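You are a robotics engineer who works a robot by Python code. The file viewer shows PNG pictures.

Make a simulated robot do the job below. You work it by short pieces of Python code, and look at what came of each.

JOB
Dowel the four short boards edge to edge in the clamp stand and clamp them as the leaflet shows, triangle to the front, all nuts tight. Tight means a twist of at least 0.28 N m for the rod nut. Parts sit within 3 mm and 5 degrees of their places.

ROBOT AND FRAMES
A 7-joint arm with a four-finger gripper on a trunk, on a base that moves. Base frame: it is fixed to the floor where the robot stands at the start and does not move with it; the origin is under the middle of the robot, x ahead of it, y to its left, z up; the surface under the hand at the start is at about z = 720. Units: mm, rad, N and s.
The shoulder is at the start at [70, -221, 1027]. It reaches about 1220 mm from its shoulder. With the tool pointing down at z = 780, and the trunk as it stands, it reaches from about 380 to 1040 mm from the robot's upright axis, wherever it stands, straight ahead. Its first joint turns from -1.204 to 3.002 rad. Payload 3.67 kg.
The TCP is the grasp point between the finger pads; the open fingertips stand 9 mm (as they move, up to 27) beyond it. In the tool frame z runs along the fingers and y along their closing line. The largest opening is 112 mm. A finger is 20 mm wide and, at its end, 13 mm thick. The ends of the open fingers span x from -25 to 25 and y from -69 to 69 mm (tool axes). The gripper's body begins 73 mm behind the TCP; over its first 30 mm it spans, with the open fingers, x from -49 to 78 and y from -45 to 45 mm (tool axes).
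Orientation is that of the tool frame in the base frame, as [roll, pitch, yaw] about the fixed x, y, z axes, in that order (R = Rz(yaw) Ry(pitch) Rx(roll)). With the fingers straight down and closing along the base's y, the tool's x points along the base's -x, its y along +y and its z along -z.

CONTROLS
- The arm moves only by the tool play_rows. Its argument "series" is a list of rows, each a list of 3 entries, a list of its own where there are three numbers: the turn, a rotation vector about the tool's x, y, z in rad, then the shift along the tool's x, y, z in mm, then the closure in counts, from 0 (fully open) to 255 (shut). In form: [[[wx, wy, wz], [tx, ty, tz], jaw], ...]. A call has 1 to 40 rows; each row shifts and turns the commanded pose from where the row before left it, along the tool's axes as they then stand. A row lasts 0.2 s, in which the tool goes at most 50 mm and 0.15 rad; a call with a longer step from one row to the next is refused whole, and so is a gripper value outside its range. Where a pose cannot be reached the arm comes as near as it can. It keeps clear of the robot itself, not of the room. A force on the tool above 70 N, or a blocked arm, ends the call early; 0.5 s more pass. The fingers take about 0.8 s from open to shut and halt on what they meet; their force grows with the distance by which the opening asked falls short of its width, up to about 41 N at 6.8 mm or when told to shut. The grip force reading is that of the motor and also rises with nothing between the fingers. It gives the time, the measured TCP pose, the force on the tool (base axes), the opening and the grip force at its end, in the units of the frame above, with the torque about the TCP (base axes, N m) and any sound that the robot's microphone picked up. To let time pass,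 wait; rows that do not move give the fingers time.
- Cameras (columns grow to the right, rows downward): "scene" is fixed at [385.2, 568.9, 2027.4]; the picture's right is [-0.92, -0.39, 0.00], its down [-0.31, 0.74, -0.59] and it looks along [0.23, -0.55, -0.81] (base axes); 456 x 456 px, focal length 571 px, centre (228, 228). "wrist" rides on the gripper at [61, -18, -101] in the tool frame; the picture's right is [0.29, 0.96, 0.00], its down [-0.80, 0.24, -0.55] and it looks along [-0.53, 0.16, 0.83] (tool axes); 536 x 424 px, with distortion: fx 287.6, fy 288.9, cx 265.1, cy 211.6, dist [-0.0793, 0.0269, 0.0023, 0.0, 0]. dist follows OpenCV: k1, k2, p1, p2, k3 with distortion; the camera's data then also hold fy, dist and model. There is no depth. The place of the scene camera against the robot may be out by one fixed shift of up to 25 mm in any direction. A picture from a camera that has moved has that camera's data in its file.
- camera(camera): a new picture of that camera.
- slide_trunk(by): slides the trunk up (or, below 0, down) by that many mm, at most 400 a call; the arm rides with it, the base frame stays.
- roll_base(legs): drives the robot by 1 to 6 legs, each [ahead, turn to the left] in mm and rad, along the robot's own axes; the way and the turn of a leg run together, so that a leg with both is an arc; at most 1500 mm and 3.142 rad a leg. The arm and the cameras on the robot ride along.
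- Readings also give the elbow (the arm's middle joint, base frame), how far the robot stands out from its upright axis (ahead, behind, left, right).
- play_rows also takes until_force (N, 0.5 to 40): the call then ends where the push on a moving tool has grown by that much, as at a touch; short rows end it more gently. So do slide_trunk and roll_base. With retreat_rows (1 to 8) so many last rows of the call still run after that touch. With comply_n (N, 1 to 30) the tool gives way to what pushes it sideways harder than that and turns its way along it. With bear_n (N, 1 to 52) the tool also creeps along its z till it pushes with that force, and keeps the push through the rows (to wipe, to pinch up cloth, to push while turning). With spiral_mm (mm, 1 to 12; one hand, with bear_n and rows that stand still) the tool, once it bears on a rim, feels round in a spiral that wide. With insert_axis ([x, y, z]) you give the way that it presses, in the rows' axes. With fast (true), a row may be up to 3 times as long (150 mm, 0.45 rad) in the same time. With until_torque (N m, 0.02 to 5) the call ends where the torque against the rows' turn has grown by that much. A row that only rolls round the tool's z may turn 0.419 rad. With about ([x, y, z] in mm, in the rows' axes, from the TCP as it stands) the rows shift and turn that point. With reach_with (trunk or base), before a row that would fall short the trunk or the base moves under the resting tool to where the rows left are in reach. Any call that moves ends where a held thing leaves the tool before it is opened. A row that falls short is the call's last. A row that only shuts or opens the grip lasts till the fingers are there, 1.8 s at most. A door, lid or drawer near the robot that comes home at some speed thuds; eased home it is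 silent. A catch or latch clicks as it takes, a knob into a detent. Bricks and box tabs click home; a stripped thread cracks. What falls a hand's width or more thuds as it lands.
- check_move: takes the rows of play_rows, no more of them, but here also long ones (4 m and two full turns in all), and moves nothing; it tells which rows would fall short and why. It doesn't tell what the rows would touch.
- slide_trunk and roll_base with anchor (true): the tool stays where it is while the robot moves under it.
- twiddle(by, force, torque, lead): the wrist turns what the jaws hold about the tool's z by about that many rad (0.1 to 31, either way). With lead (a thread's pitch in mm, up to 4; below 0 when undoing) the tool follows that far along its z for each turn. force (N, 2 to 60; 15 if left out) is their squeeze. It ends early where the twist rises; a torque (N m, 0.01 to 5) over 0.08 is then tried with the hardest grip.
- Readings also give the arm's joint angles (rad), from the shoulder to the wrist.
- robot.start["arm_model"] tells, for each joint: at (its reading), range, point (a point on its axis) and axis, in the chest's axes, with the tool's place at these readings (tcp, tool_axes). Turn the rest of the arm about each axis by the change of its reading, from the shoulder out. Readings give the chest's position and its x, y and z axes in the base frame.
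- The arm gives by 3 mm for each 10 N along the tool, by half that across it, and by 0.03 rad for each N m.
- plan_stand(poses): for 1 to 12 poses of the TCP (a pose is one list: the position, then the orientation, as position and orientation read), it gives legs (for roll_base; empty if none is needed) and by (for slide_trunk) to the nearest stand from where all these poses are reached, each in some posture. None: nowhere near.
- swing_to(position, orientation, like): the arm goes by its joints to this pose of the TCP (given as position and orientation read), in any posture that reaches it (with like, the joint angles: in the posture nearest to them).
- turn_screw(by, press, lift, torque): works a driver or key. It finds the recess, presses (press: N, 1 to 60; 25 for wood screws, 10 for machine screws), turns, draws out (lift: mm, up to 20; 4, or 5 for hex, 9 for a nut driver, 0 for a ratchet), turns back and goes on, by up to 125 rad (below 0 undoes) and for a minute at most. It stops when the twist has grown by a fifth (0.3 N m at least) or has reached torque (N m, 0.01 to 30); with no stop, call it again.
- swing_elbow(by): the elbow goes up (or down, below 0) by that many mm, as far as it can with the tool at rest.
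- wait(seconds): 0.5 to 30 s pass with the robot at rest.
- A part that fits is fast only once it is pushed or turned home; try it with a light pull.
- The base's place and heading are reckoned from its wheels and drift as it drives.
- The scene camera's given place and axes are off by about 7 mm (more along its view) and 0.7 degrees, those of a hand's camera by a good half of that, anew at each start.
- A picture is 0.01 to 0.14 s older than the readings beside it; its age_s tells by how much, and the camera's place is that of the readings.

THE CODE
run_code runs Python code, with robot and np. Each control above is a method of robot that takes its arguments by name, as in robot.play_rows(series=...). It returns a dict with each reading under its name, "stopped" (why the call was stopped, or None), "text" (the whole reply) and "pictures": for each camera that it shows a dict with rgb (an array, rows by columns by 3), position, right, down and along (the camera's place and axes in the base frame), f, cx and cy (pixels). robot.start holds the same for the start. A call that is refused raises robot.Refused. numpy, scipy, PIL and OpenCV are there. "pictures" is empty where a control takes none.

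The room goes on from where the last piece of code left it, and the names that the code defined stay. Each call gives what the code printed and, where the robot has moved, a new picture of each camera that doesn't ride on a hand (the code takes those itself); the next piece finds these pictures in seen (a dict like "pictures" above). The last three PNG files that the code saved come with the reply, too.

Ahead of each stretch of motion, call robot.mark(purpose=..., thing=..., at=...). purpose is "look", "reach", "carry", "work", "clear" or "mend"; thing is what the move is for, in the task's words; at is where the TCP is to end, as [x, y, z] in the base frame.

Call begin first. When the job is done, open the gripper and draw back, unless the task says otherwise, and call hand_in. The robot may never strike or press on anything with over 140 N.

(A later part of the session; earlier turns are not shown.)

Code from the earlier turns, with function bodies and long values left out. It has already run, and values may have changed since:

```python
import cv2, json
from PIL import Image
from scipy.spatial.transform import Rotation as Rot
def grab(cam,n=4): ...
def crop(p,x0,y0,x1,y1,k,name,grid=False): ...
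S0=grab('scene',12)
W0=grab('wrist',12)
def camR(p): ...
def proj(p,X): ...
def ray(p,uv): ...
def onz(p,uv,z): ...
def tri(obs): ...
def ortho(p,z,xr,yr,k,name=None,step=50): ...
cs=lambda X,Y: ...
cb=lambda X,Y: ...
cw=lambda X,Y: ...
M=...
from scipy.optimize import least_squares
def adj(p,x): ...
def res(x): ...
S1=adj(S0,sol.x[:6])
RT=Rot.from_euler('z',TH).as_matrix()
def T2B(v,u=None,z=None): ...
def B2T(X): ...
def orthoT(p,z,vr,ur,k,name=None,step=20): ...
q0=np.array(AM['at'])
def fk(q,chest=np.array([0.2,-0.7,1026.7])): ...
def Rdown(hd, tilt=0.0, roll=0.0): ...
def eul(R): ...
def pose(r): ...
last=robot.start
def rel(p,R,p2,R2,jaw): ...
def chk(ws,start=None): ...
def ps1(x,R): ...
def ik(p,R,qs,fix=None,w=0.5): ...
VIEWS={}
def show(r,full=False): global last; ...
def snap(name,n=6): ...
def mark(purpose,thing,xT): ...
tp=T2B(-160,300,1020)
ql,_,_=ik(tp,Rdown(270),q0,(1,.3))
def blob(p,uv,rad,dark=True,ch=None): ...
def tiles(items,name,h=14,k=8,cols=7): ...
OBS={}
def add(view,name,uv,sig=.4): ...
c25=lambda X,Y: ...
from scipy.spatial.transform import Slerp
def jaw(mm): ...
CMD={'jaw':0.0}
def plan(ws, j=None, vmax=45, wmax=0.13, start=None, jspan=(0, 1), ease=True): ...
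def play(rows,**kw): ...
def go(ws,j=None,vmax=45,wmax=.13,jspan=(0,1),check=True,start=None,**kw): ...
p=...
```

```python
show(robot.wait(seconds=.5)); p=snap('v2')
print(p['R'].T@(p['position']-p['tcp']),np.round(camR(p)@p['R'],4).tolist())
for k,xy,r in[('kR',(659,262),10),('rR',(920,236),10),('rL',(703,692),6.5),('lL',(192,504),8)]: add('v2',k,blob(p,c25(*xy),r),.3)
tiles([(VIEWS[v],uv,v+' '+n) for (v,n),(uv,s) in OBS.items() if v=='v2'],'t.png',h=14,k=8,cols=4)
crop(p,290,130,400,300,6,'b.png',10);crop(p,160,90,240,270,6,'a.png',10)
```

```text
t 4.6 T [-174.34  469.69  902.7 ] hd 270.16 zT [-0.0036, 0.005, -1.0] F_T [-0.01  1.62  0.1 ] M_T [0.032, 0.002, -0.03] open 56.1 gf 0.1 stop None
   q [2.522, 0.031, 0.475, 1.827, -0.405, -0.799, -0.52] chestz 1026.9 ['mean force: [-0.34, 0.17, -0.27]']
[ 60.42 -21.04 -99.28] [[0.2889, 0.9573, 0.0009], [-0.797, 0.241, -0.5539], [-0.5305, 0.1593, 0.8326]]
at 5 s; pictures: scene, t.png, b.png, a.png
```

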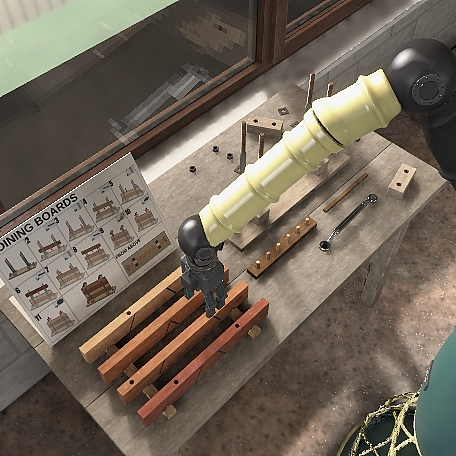

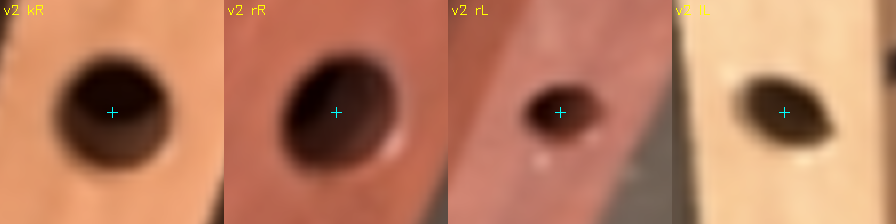

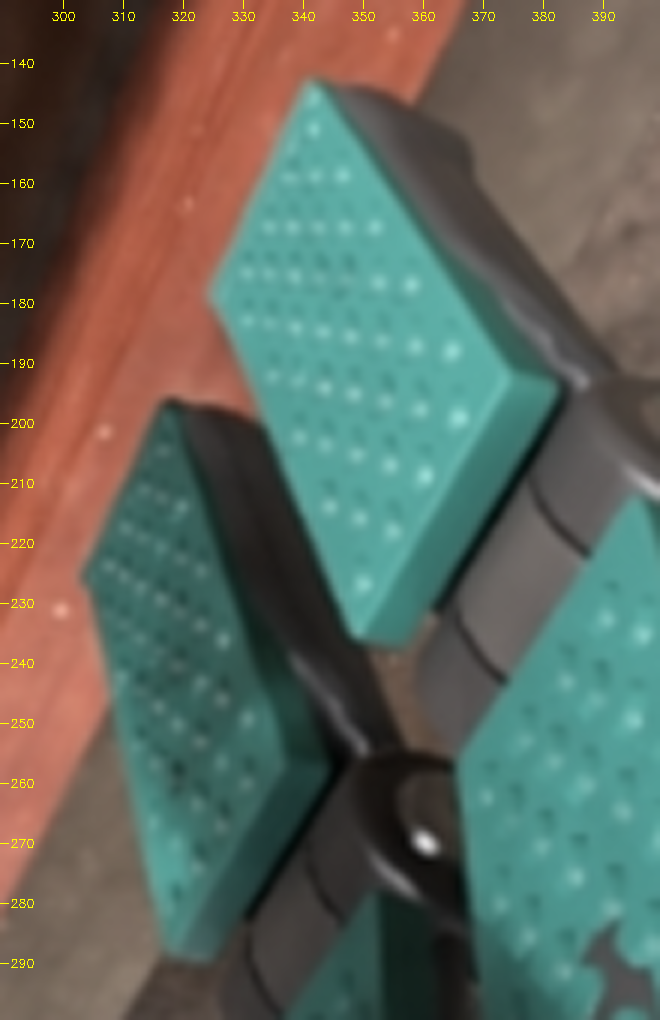

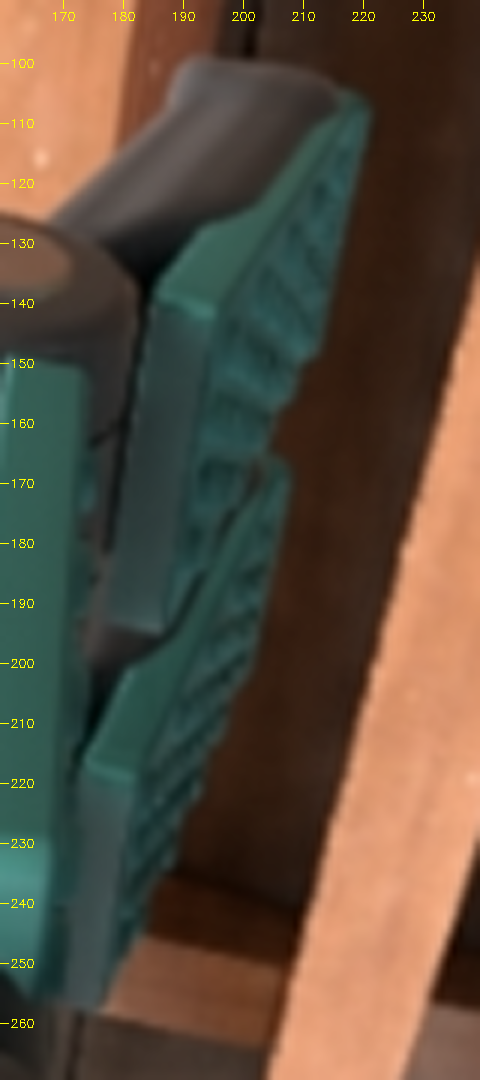

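```python
CN=np.array([61,-18,-101.]); RN=np.array([[0.29,0.957,0.0],[-0.797,0.241,-0.554],[-0.53,0.16,0.833]]); U_,_,V_=np.linalg.svd(RN); RN=U_@V_
def camtool(p):
    Rc=camR(p); U,_,V=np.linalg.svd(Rc); Rc=U@V; R=Rc.T@RN; return p['position']-R@CN,R
for k,q in [('v0',q0),('v1',[2.784,0.288,0.354,1.967,-0.469,-0.974,-0.656]),('v2',last['joint angles'])]:
    p=VIEWS[k]; print(k,'read',B2T(p['tcp']),'cam',B2T(camtool(p)[0]),'fk',B2T(fk(np.array(q))[0]))
KI={k:W0[k] for k in('f','fy','cx','cy','dist')}
def mountcam(t,R,x):
    Rc=(Rot.from_rotvec(x[3:6]).as_matrix()@RN.T); A=(R@Rc).T
    return dict(KI,position=t+R@(CN+x[:3]),right=A[0],down=A[1],along=A[2])
PADS=[(0,(25,-1),(142,96.5)),(0,(5,-1),(138.8,145)),(0,(-5,-1),(137.7,166.5)),(0,(25,1),(407.5,174.5)),(0,(5,1),(384.5,210.7)),(0,(-5,1),(374.5,227.5)),(0,(-25,1),(355.8,256.5)),
(1,(25,1),(341.3,142.3)),(1,(5,1),(324.2,178.5)),(1,(-5,1),(317,196)),(1,(-25,1),(303,225.5)),(1,(25,-1),(221.3,106.5)),(1,(5,-1),(212.8,148.5)),(1,(-5,-1),(208,167)),(1,(-25,-1),(201.5,201))]
def BA(src='cam',sp=.5,sr=.001,verbose=True,extra=None):
    wv=[v for v in VIEWS if 'R' in VIEWS[v] and any(k[0]==v for k in OBS)]
    names=sorted({n for v,n in OBS if sum(1 for a,b in OBS if b==n)>1})
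    base={v:(camtool(VIEWS[v]) if src=='cam' else (VIEWS[v]['tcp'],VIEWS[v]['R'])) for v in wv}
    X0=[]
    for n in names: X0+=list(tri([((S1 if v[0]=='s' else VIEWS[v]),uv) for (v,m),(uv,s) in OBS.items() if m==n])[0])
    x0=np.r_[np.zeros(12),[0,0,9,25,0],np.zeros(6*len(wv)),X0]; o=17+6*len(wv)
    def cams(x):
        C={v:adj(S0,x[:6]*[1,1,1,.001,.001,.001]) for v in VIEWS if v[0]=='s'}; m=x[6:12]*[1,1,1,.001,.001,.001]
        for i,v in enumerate(wv):
            d=x[17+6*i:23+6*i]; C[v]=mountcam(base[v][0]+d[:3],Rot.from_rotvec(d[3:]*.001).as_matrix()@base[v][1],m)
        return C,m
    byv={v:[(names.index(n),uv,s) for (a,n),(uv,s) in OBS.items() if a==v and n in names] for v in VIEWS}
    byv={v:(np.array([a[0] for a in l]),np.array([a[1] for a in l]),np.array([a[2] for a in l])) for v,l in byv.items() if l}
    def f(x,det=False):
        C,m=cams(x); X=x[o:].reshape(-1,3); r=[]; D={}
        for v,(ii,uv,s) in byv.items():
            e=proj(C[v],X[ii])-uv; D[v]={names[i]:np.round(a,1).tolist() for i,a in zip(ii,e)}; r+=list((e/s[:,None]).ravel())
        c0=mountcam(np.zeros(3),np.eye(3),m)
        e=proj(c0,[[a[0]+x[16]*np.sign(a[0])*(1 if abs(a[0])>10 else -1),a[1]*((56.1,28.05)[g]+x[12+g]),x[14+g]] for g,a,uv in PADS])-np.array([a[2] for a in PADS]); D['pads']=e.round(1).tolist(); r+=list(e.ravel()/.8)
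        r+=[x[12]/1,x[13]/1,(x[14]-9)/.7,x[16]/.5]
        r+=list(x[:3]/14)+list(x[3:6]/8)+list(x[6:9]/2.5)+list(x[9:12]/5)
        r+=list((x[17:o].reshape(-1,6)/([sp]*3+[sr*1000]*3)).ravel())
        P=dict(zip(names,X))
        for grp in (['lR','lL','kR','kL','rR','rL'],['A','B','C','D'],['d1','d2','d3','d4','d5','d6']):
            z=np.array([P[g][2] for g in grp if g in P]); r+=list((z-z.mean())/.3)
        if extra: r+=extra(P)
        return (D,C,m,P) if det else np.array(r)
    s=least_squares(f,x0,loss='soft_l1',f_scale=2); D,C,m,P=f(s.x,True)
    cov=np.linalg.pinv(s.jac.T@s.jac)
    print(src,'cost',round(s.cost,1),'scene',s.x[:6],'mount',s.x[6:12],'+-',np.sqrt(np.diag(cov))[6:12],'pads',s.x[12:17])
    if verbose:
        for i,v in enumerate(wv): print(v,s.x[17+6*i:23+6*i])
        for v in D: print(v,D[v])
        for n in P: print(n,B2T(P[n]))
    return C,m,P
BA('read',verbose=False); C,MT,PT=BA('cam')
```

```text
v0 read [-103.43   48.59 1206.1 ] cam [-102.55   48.37 1205.63] fk [-102.87   47.74 1206.2 ]
v1 read [-160.3   300.64 1019.6 ] cam [-159.27  300.18 1019.99] fk [-160.43  299.68 1019.79]
v2 read [-174.34  469.69  902.7 ] cam [-171.19  470.34  900.98] fk [-173.75  469.63  900.67]
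read cost 11.1 scene [  6.22  -9.43 -11.34   3.52  -7.49  -3.89] mount [-1.1  -0.74 -0.96 -0.21 -4.86  2.44] +- [0.44 0.27 0.94 1.41 1.97 1.67] pads [ 0.24  0.16  9.05 25.18 -0.05]
cam cost 11.2 scene [ 9.04 -8.25 -8.3   4.92 -7.6  -6.82] mount [-1.17 -0.13 -0.86  2.4  -4.45  6.07] +- [0.44 0.27 0.93 1.4  1.96 1.71] pads [ 0.12  0.11  9.05 25.17 -0.06]
v1 [ 0.31 -0.42 -0.1  -0.44 -0.17 -0.71]
v0 [ 0.14  0.07  0.1   0.09 -0.32 -0.37]
v2 [-0.5   0.35  0.01  0.13  0.14  0.69]
v1 {'kR': [0.1, -0.0], 'rR': [-0.0, 0.0], 'rL': [-0.1, 0.0], 'lL': [-0.1, -0.1], 'd1': [-0.1, -0.2]}
v0 {'A': [0.1, 0.1], 'B': [-0.1, -0.1], 'C': [-0.0, 0.0], 'D': [0.1, -0.0], 'n1': [0.1, -0.1], 'n2': [-0.1, 0.1], 'n3': [-0.1, 0.1], 'w1': [0.0, -0.1], 'w3': [-0.1, 0.2], 'w4': [0.1, -0.3], 'd1': [0.5, 0.1], 'd2': [-0.2, -0.1], 'd3': [0.0, 0.2], 'd4': [-0.0, 0.1], 'd5': [-0.0, 0.0], 'd6': [0.0, 0.0], 'lR': [0.1, 0.0], 'kR': [-0.0, -0.0], 'kL': [-0.0, 0.1], 'rR': [-0.0, -0.0], 'rL': [-0.0, 0.0]}
s0 {'A': [0.2, -0.1], 'B': [-0.1, 0.3], 'C': [-0.0, 0.2], 'D': [-0.0, -0.3], 'n1': [-0.1, -0.1], 'n2': [0.1, 0.2], 'n3': [0.1, 0.1], 'w1': [-0.1, -0.1], 'w3': [0.3, 0.2], 'w4': [-0.8, -0.2], 'd1': [0.0, -0.0], 'd2': [-0.1, 0.4], 'd3': [0.3, 0.0], 'd4': [0.2, 0.1], 'd5': [0.0, 0.0], 'd6': [0.0, -0.0], 'lR': [0.0, -0.1], 'kR': [-0.1, -0.0], 'kL': [0.0, 0.0], 'rR': [0.0, 0.0], 'rL': [-0.1, 0.0], 'lL': [0.0, -0.1]}
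v2 {'kR': [-0.0, 0.0], 'rR': [-0.0, -0.0], 'rL': [0.2, -0.0], 'lL': [0.1, 0.1]}
pads [[0.3, 0.0], [0.2, 0.1], [-0.0, 0.3], [-0.0, -0.4], [0.5, 0.0], [0.1, -0.1], [0.4, 0.2], [-0.5, -0.1], [-0.0, 0.5], [-0.5, -0.1], [-0.1, 0.3], [-0.3, -0.1], [-0.6, -0.3], [0.3, 0.2], [-0.1, -0.2]]
A [  35.23  129.   1057.91]
B [ -24.44  129.52 1057.97]
C [  33.34 -130.28 1057.94]
D [ -26.05 -129.74 1057.93]
d1 [-137.2   250.    759.26]
d2 [-137.49  211.1   759.31]
d3 [-137.61  169.63  759.27]
d4 [-137.91  130.02  759.28]
d5 [-138.15   90.12  759.28]
d6 [-138.71   50.74  759.28]
kL [-164.88  696.09  785.38]
kR [-166.39  460.72  785.42]
lL [-25.23 590.22 785.38]
lR [-27.25 357.89 785.33]
n1 [251.87 123.29 719.33]
n2 [261.35  14.18 719.46]
n3 [208.09   4.61 718.76]
rL [-235.43  626.65  785.4 ]
rR [-236.81  431.19  785.39]
w1 [146.96  21.37 716.36]
w3 [ 152.7  -251.6   709.59]
w4 [  83.14 -339.86  714.14]
at 5 s; pictures: none, as the robot has not moved
```

```python
C2,MT2,PT2=BA('read')
p=VIEWS['v2']
for PP,CC,m in((PT,C,MT),(PT2,C2,MT2)):
    c=CC['v2']; c0=mountcam(np.zeros(3),np.eye(3),m)
    for n in('kR','kL'): print(n,(camR(c)@(PP[n]-c['position']))@camR(c0)+c0['position'])
```

```text
read cost 11.1 scene [  6.22  -9.43 -11.34   3.52  -7.49  -3.89] mount [-1.1  -0.74 -0.96 -0.21 -4.86  2.44] +- [0.44 0.27 0.94 1.41 1.97 1.67] pads [ 0.24  0.16  9.05 25.18 -0.05]
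v1 [-0.54 -0.19  0.23  0.11  0.32  0.37]
v0 [ 0.07  0.12 -0.01 -0.16 -0.04 -0.38]
v2 [ 0.44  0.08 -0.2  -0.06 -0.29  0.28]
v1 {'kR': [0.1, -0.0], 'rR': [0.1, -0.0], 'rL': [0.0, 0.1], 'lL': [-0.1, 0.0], 'd1': [-0.1, -0.4]}
v0 {'A': [0.1, 0.1], 'B': [-0.1, -0.1], 'C': [-0.1, 0.0], 'D': [0.1, -0.0], 'n1': [0.1, -0.1], 'n2': [-0.1, 0.1], 'n3': [-0.1, 0.1], 'w1': [0.0, -0.1], 'w3': [-0.1, 0.2], 'w4': [0.1, -0.4], 'd1': [0.8, 0.1], 'd2': [-0.2, -0.1], 'd3': [0.0, 0.2], 'd4': [-0.0, 0.1], 'd5': [-0.0, 0.0], 'd6': [0.0, 0.0], 'lR': [0.1, -0.0], 'kR': [0.0, -0.0], 'kL': [-0.1, -0.0], 'rR': [0.0, 0.0], 'rL': [-0.1, 0.0]}
s0 {'A': [0.2, -0.2], 'B': [-0.1, 0.3], 'C': [0.0, 0.2], 'D': [0.0, -0.3], 'n1': [-0.1, -0.1], 'n2': [0.1, 0.2], 'n3': [0.1, 0.1], 'w1': [-0.1, -0.1], 'w3': [0.3, 0.2], 'w4': [-0.9, -0.2], 'd1': [-0.0, 0.2], 'd2': [-0.1, 0.4], 'd3': [0.3, 0.0], 'd4': [0.1, 0.1], 'd5': [0.0, 0.0], 'd6': [0.0, -0.0], 'lR': [-0.0, -0.1], 'kR': [-0.1, -0.0], 'kL': [0.0, 0.1], 'rR': [0.1, -0.0], 'rL': [-0.1, 0.0], 'lL': [0.1, -0.1]}
v2 {'kR': [-0.0, -0.0], 'rR': [-0.1, 0.0], 'rL': [0.1, -0.1], 'lL': [0.0, 0.1]}
pads [[0.5, -0.3], [0.2, -0.2], [-0.1, 0.0], [-0.1, 0.0], [0.4, 0.3], [0.0, 0.0], [0.2, 0.2], [-0.4, 0.2], [-0.0, 0.7], [-0.5, -0.0], [-0.2, 0.3], [-0.0, -0.2], [-0.5, -0.4], [0.3, 0.1], [-0.2, -0.4]]
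A [  33.82  129.67 1058.81]
B [ -25.79  129.97 1058.88]
C [  32.68 -129.22 1058.85]
D [ -26.6  -128.88 1058.83]
d1 [-139.11  250.41  761.57]
d2 [-138.93  211.02  761.62]
d3 [-138.9   169.66  761.58]
d4 [-139.05  130.16  761.59]
d5 [-139.15   90.36  761.59]
d6 [-139.57   51.1   761.59]
kL [-168.04  694.6   787.84]
kR [-168.68  459.92  787.82]
lL [-28.67 589.23 787.72]
lR [-29.59 357.79 787.74]
n1 [249.18 124.8  722.46]
n2 [258.85  16.16 722.77]
n3 [205.85   6.44 722.02]
rL [-238.07  625.13  787.83]
rR [-238.74  430.25  787.83]
w1 [144.98  22.91 719.51]
w3 [ 150.77 -248.07  714.27]
w4 [  81.7  -335.49  719.42]
kR [ 10.4   -5.72 115.5 ]
kL [-224.95   -7.87  116.82]
kR [ 10.61  -5.64 114.6 ]
kL [-224.07   -7.    115.77]
at 5 s; pictures: none, as the robot has not moved
```

```python
pr,Rr=VIEWS['v1']['tcp'],VIEWS['v1']['R']; pc,Rc=T2B(-160,300,1020),Rdown(270)
VIEWS['v1']['cmd']=(pc,Rc); VIEWS['v0']['cmd']=(VIEWS['v0']['tcp'],VIEWS['v0']['R'])
CMD['p']=pc+Rc@Rr.T@(T2B(-173,470,900)-pr); CMD['R']=Rc@Rr.T@Rdown(270); VIEWS['v2']['cmd']=(CMD['p'].copy(),CMD['R'].copy())
print(B2T(CMD['p']))
LOG=[]
def ortho_(R): U,_,V=np.linalg.svd(R); return U@V
def hdg(R): return np.degrees(np.arctan2(*(RT.T@R[:,0])[[1,0]]))%360
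def est():
    w=robot.camera(camera='wrist')['pictures']['wrist']; a,Ra=camtool(w); b,Rb=pose(last); c,Rc,_,_=fk(np.array(last['joint angles']),np.array(last['chest position']))
    return (a,b,c),(Ra,Rb,ortho_(Rc))
def status():
    ps,Rs=est(); R=CMD['R']
    print('   cmd',B2T(CMD['p']),round(hdg(R),2),'| cam,read,fk minus cmd:',[np.round(RT.T@(x-CMD['p']),1).tolist() for x in ps],'mrad',[np.round(RT.T@Rot.from_matrix(x@R.T).as_rotvec()*1000,1).tolist() for x in Rs])
    LOG.append((CMD['p'].copy(),R.copy(),ps,Rs,last))
def play(rows,**kw):
    r=robot.play_rows(series=rows,**kw); CMD['jaw']=rows[-1][2]
    for w,t,j in rows: CMD['p']=CMD['p']+CMD['R']@np.array(t,float); CMD['R']=CMD['R']@Rot.from_rotvec(w).as_matrix()
    show(r); status(); return r
def go(ws,j=None,vmax=45,wmax=.13,jspan=(0,1),check=True,tail=[],**kw):
    ws=[(T2B(w[0]),w[1]) for w in ws]; rows=plan(ws,j,vmax,wmax,(CMD['p'],CMD['R']),jspan)+tail
    if check:
        c=robot.check_move(series=rows)
        if 'every row' not in c['text']: print('NOT RUN',c['text']); raise RuntimeError('reach')
    return play(rows,**kw)
def still(j,n=1): return [[[0,0,0],[0,0,0],float(j)] for i in range(n)]
def snap(name,n=6):
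    p=grab('wrist',n); p['tcp'],p['R']=pose(last); p['opening']=last['opening']; p['cmd']=(CMD['p'].copy(),CMD['R'].copy()); p['q']=last['joint angles']; VIEWS[name]=p; return p
g=B2T(CMD['p']+CMD['R']@np.array([-60.3,-6.2,115.4])); print(g)
kl=B2T(CMD['p']+CMD['R']@np.array([-224.5,-7.4,116.3])); kr=B2T(CMD['p']+CMD['R']@np.array([10.5,-5.7,115])); print(kl,kr)
HB=270-np.degrees(np.arctan2(kl[0]-kr[0],kl[1]-kr[1])); print(HB)
mark('reach','first board (with the knot)',[g[0],g[1],g[2]-4])
go([((g[0],g[1],g[2]+45),Rdown(HB)),((g[0],g[1],g[2]-4),Rdown(HB))],j=jaw(44),vmax=35)
p=snap('v3'); crop(p,0,0,536,424,2.5,'w.png',20)
```

```text
[-173.27  469.69  900.93]
[-167.39  530.34  785.7 ]
[-166.56  694.55  785.29] [-167.73  459.54  785.89]
269.7136024859511
t 6.3 T [-168.06  530.47  781.9 ] hd 269.99 zT [-0.0026, 0.002, -1.0] F_T [-0.35  0.07  0.  ] M_T [-0.017, 0.015, 0.03] open 43.6 gf 0.1 stop None
   q [2.327, -0.105, 0.449, 1.717, -0.41, -0.675, -0.469] chestz 1026.9 ["joints allow a turn about the tool's z of: [1.047, -2.967]"]
   cmd [-167.39  530.34  781.7 ] 269.71 | cam,read,fk minus cmd: [[2.0, -0.1, -0.1], [-0.7, 0.1, 0.2], [0.7, 0.0, 0.8]] mrad [[1.9, 0.1, 1.4], [2.0, 2.6, 4.8], [3.0, -0.8, 1.9]]
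at 6 s; pictures: scene, w.png
```

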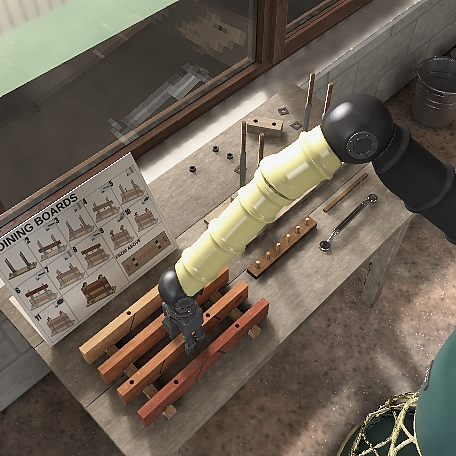

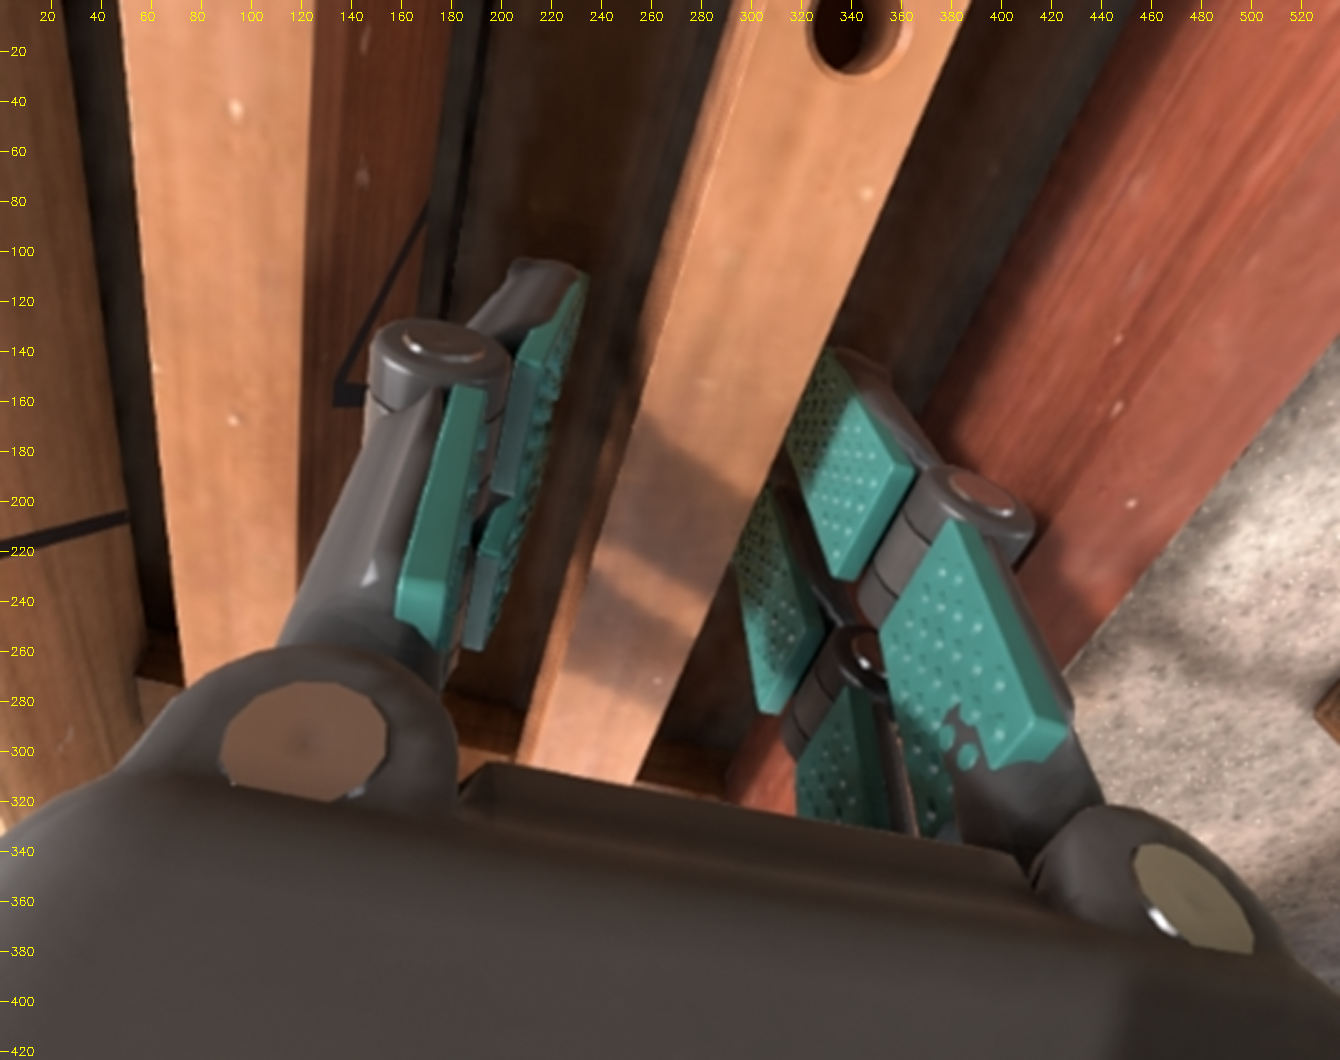

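```python
MT=(MT+MT2)/2; MT[:3]=[-1.15,-.4,-.9]
def toolcam(p): return dict(mountcam(np.zeros(3),np.eye(3),MT),rgb=p['rgb'])
def warp(c,Pf,ar,br,k,name=None,step=10):
    # rows: a from high to low; columns: b from low to high
    A,B=np.meshgrid(np.arange(ar[1],ar[0],-1/k),np.arange(br[0],br[1],1/k),indexing='ij'); P=Pf(A.ravel(),B.ravel())
    uv=proj(c,P).astype(np.float32); cc=(P-c['position'])@camR(c).T; uv[(cc[:,2]<=1)|(np.hypot(cc[:,0],cc[:,1])>1.6*cc[:,2])]=-100
    im=cv2.remap(c['rgb'],uv[:,0].reshape(A.shape),uv[:,1].reshape(A.shape),cv2.INTER_CUBIC)
    if step:
        for a in np.arange(np.ceil(ar[0]/step)*step,ar[1],step):
            r=int(round((ar[1]-a)*k)); cv2.putText(im,str(int(a)),(2,r+4),0,.4,(255,255,0),1)
            for b in np.arange(np.ceil(br[0]/step)*step,br[1],step): cv2.circle(im,(int(round((b-br[0])*k)),r),1,(0,255,255),-1)
        for b in np.arange(np.ceil(br[0]/step)*step,br[1],step): cv2.putText(im,str(int(b)),(int(round((b-br[0])*k))-10,12),0,.4,(255,255,0),1)
    if name: Image.fromarray(im).save(name)
    return im
def toolortho(p,z,xr,yr,k,name=None,step=10): return warp(toolcam(p),lambda a,b:np.stack([a,b,np.full(a.size,z)],1),xr,yr,k,name,step)
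toolortho(p,-4,(-100,85),(-40,40),7,'a.png');
```

```text
at 6 s; pictures: a.png
```

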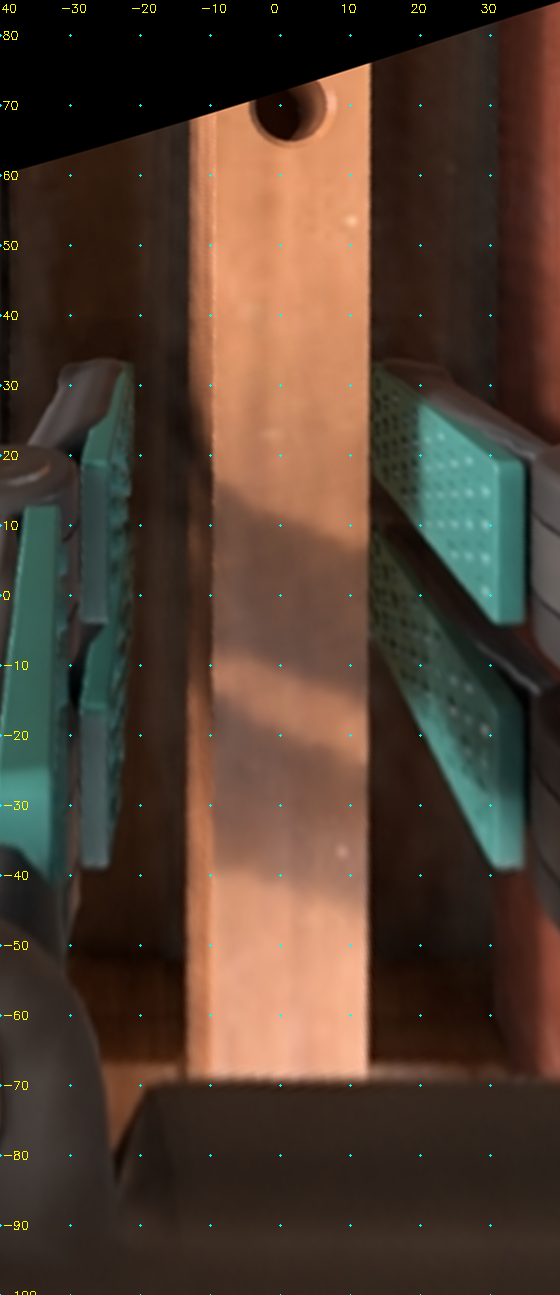

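```python
play([[[0,0,0],[0,1.5,0],jaw(30)]]+still(255))
p=snap('g1'); toolortho(p,-4,(-80,85),(-40,40),7,'a.png')
```

```text
t 7.0 T [-169.13  530.47  782.8 ] hd 269.99 zT [-0.0006, 0.002, -1.0] F_T [-0.3   1.28 -0.1 ] M_T [0.022, -0.002, -0.04] open 21.9 gf 40.6 stop None
   q [2.328, -0.106, 0.449, 1.721, -0.41, -0.674, -0.468] chestz 1026.9 ["joints allow a turn about the tool's z of: [1.047, -2.967]"]
   cmd [-168.89  530.35  781.7 ] 269.71 | cam,read,fk minus cmd: [[0.9, 1.1, -0.4], [-0.2, 0.1, 1.1], [0.4, -0.9, 0.0]] mrad [[2.2, -1.1, 2.0], [2.0, 0.6, 4.8], [0.9, 0.4, 2.6]]
at 7 s; pictures: scene, a.png
```

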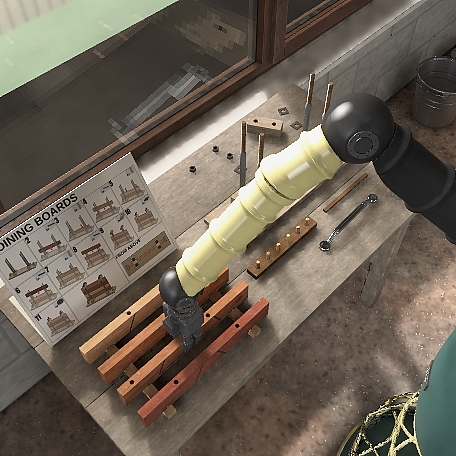

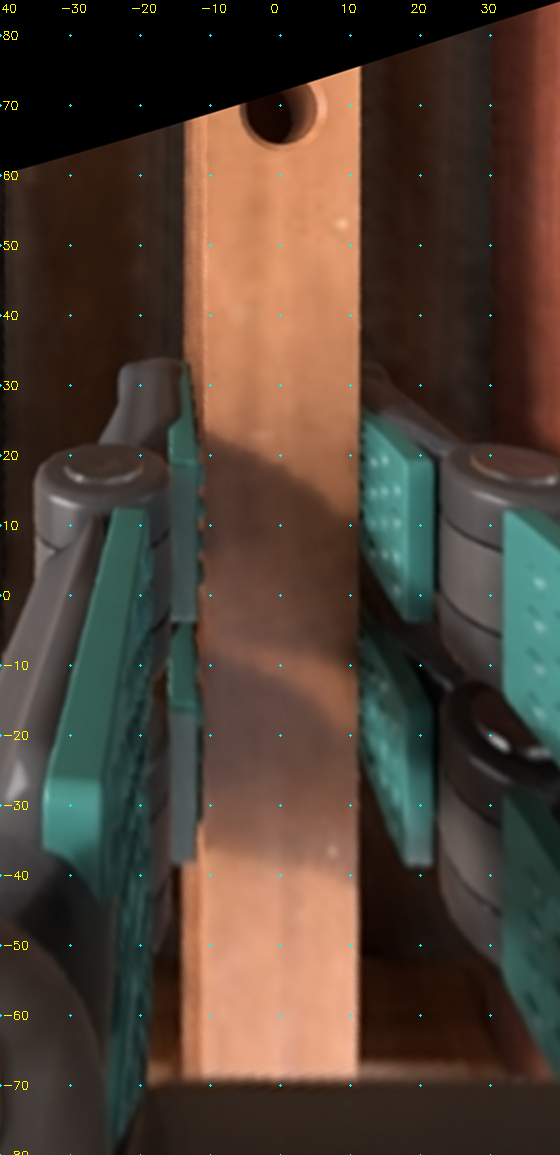

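```python
mark('carry','first board into the clamp stand',[4,0,812])
c=B2T(CMD['p'])
go([((c[0],c[1],870),Rdown(HB)),((-135,300,1010),Rdown(HB)),((-85,60,1115),Rdown(269.8))],vmax=48)
p=snap('v4'); crop(p,0,0,536,424,2.5,'w.png',20)
```

```text
t 11.4 T [ -83.75   59.13 1115.5 ] hd 269.99 zT [-0.0026, 0.002, -1.0] F_T [-1.21  0.05 -3.6 ] M_T [-0.028, -0.011, 0.01] open 21.9 gf 40.9 stop None
   q [2.96, 0.754, 0.272, 1.84, -0.785, -1.386, -0.798] chestz 1026.1 ["joints allow a turn about the tool's z of: [3.665, -2.443]"]
   cmd [ -85.   60. 1115.] 269.8 | cam,read,fk minus cmd: [[3.9, 0.3, -1.3], [1.3, -0.9, 0.5], [0.6, 0.5, -0.1]] mrad [[0.7, 1.2, 0.6], [2.0, 2.6, 3.3], [1.8, 2.4, 0.8]]
at 11 s; pictures: scene, w.png
```

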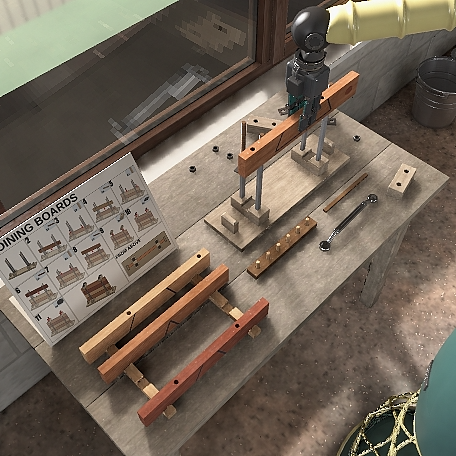

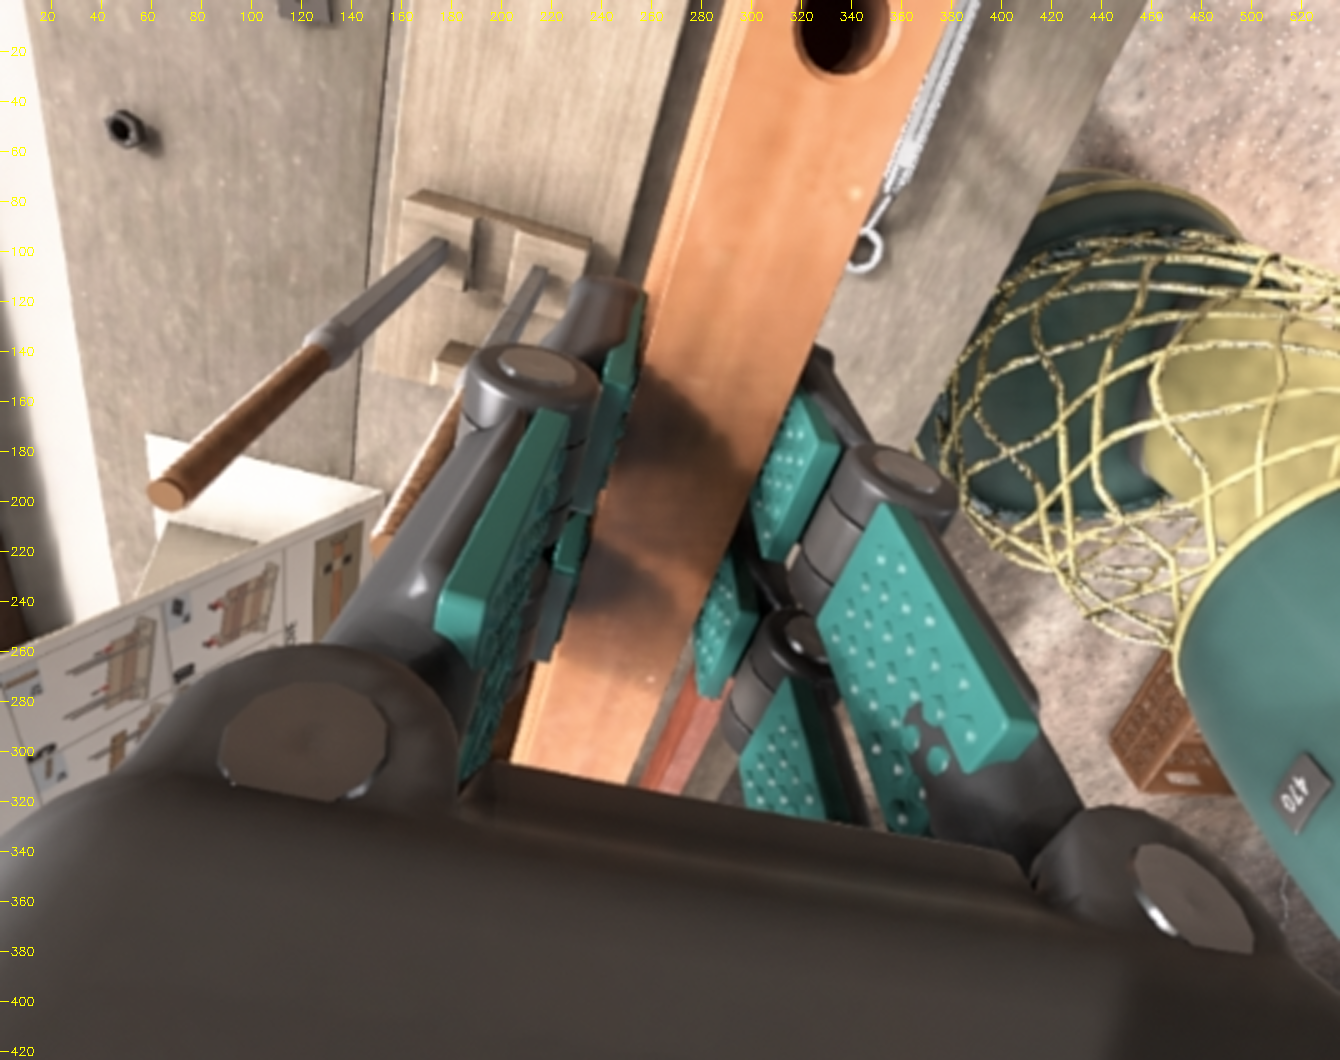

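```python
p=VIEWS['v4']; S4=grab('scene',8); VIEWS['s4']=S4
add('v4','A',blob(p,c25(166,494),10,False,lambda g:g[...,0]-g[...,2]),1.0)
crop(p,30,30,250,230,6,'a.png',10); crop(VIEWS['v0'],225,95,335,195,10,'b.png',10); crop(S0,198,180,278,255,12,'c.png',10)
print(OBS[('v4','A')])
```

```text
(array([ 66.71, 196.28]), 1.0)
at 11 s; pictures: a.png, b.png, c.png
```

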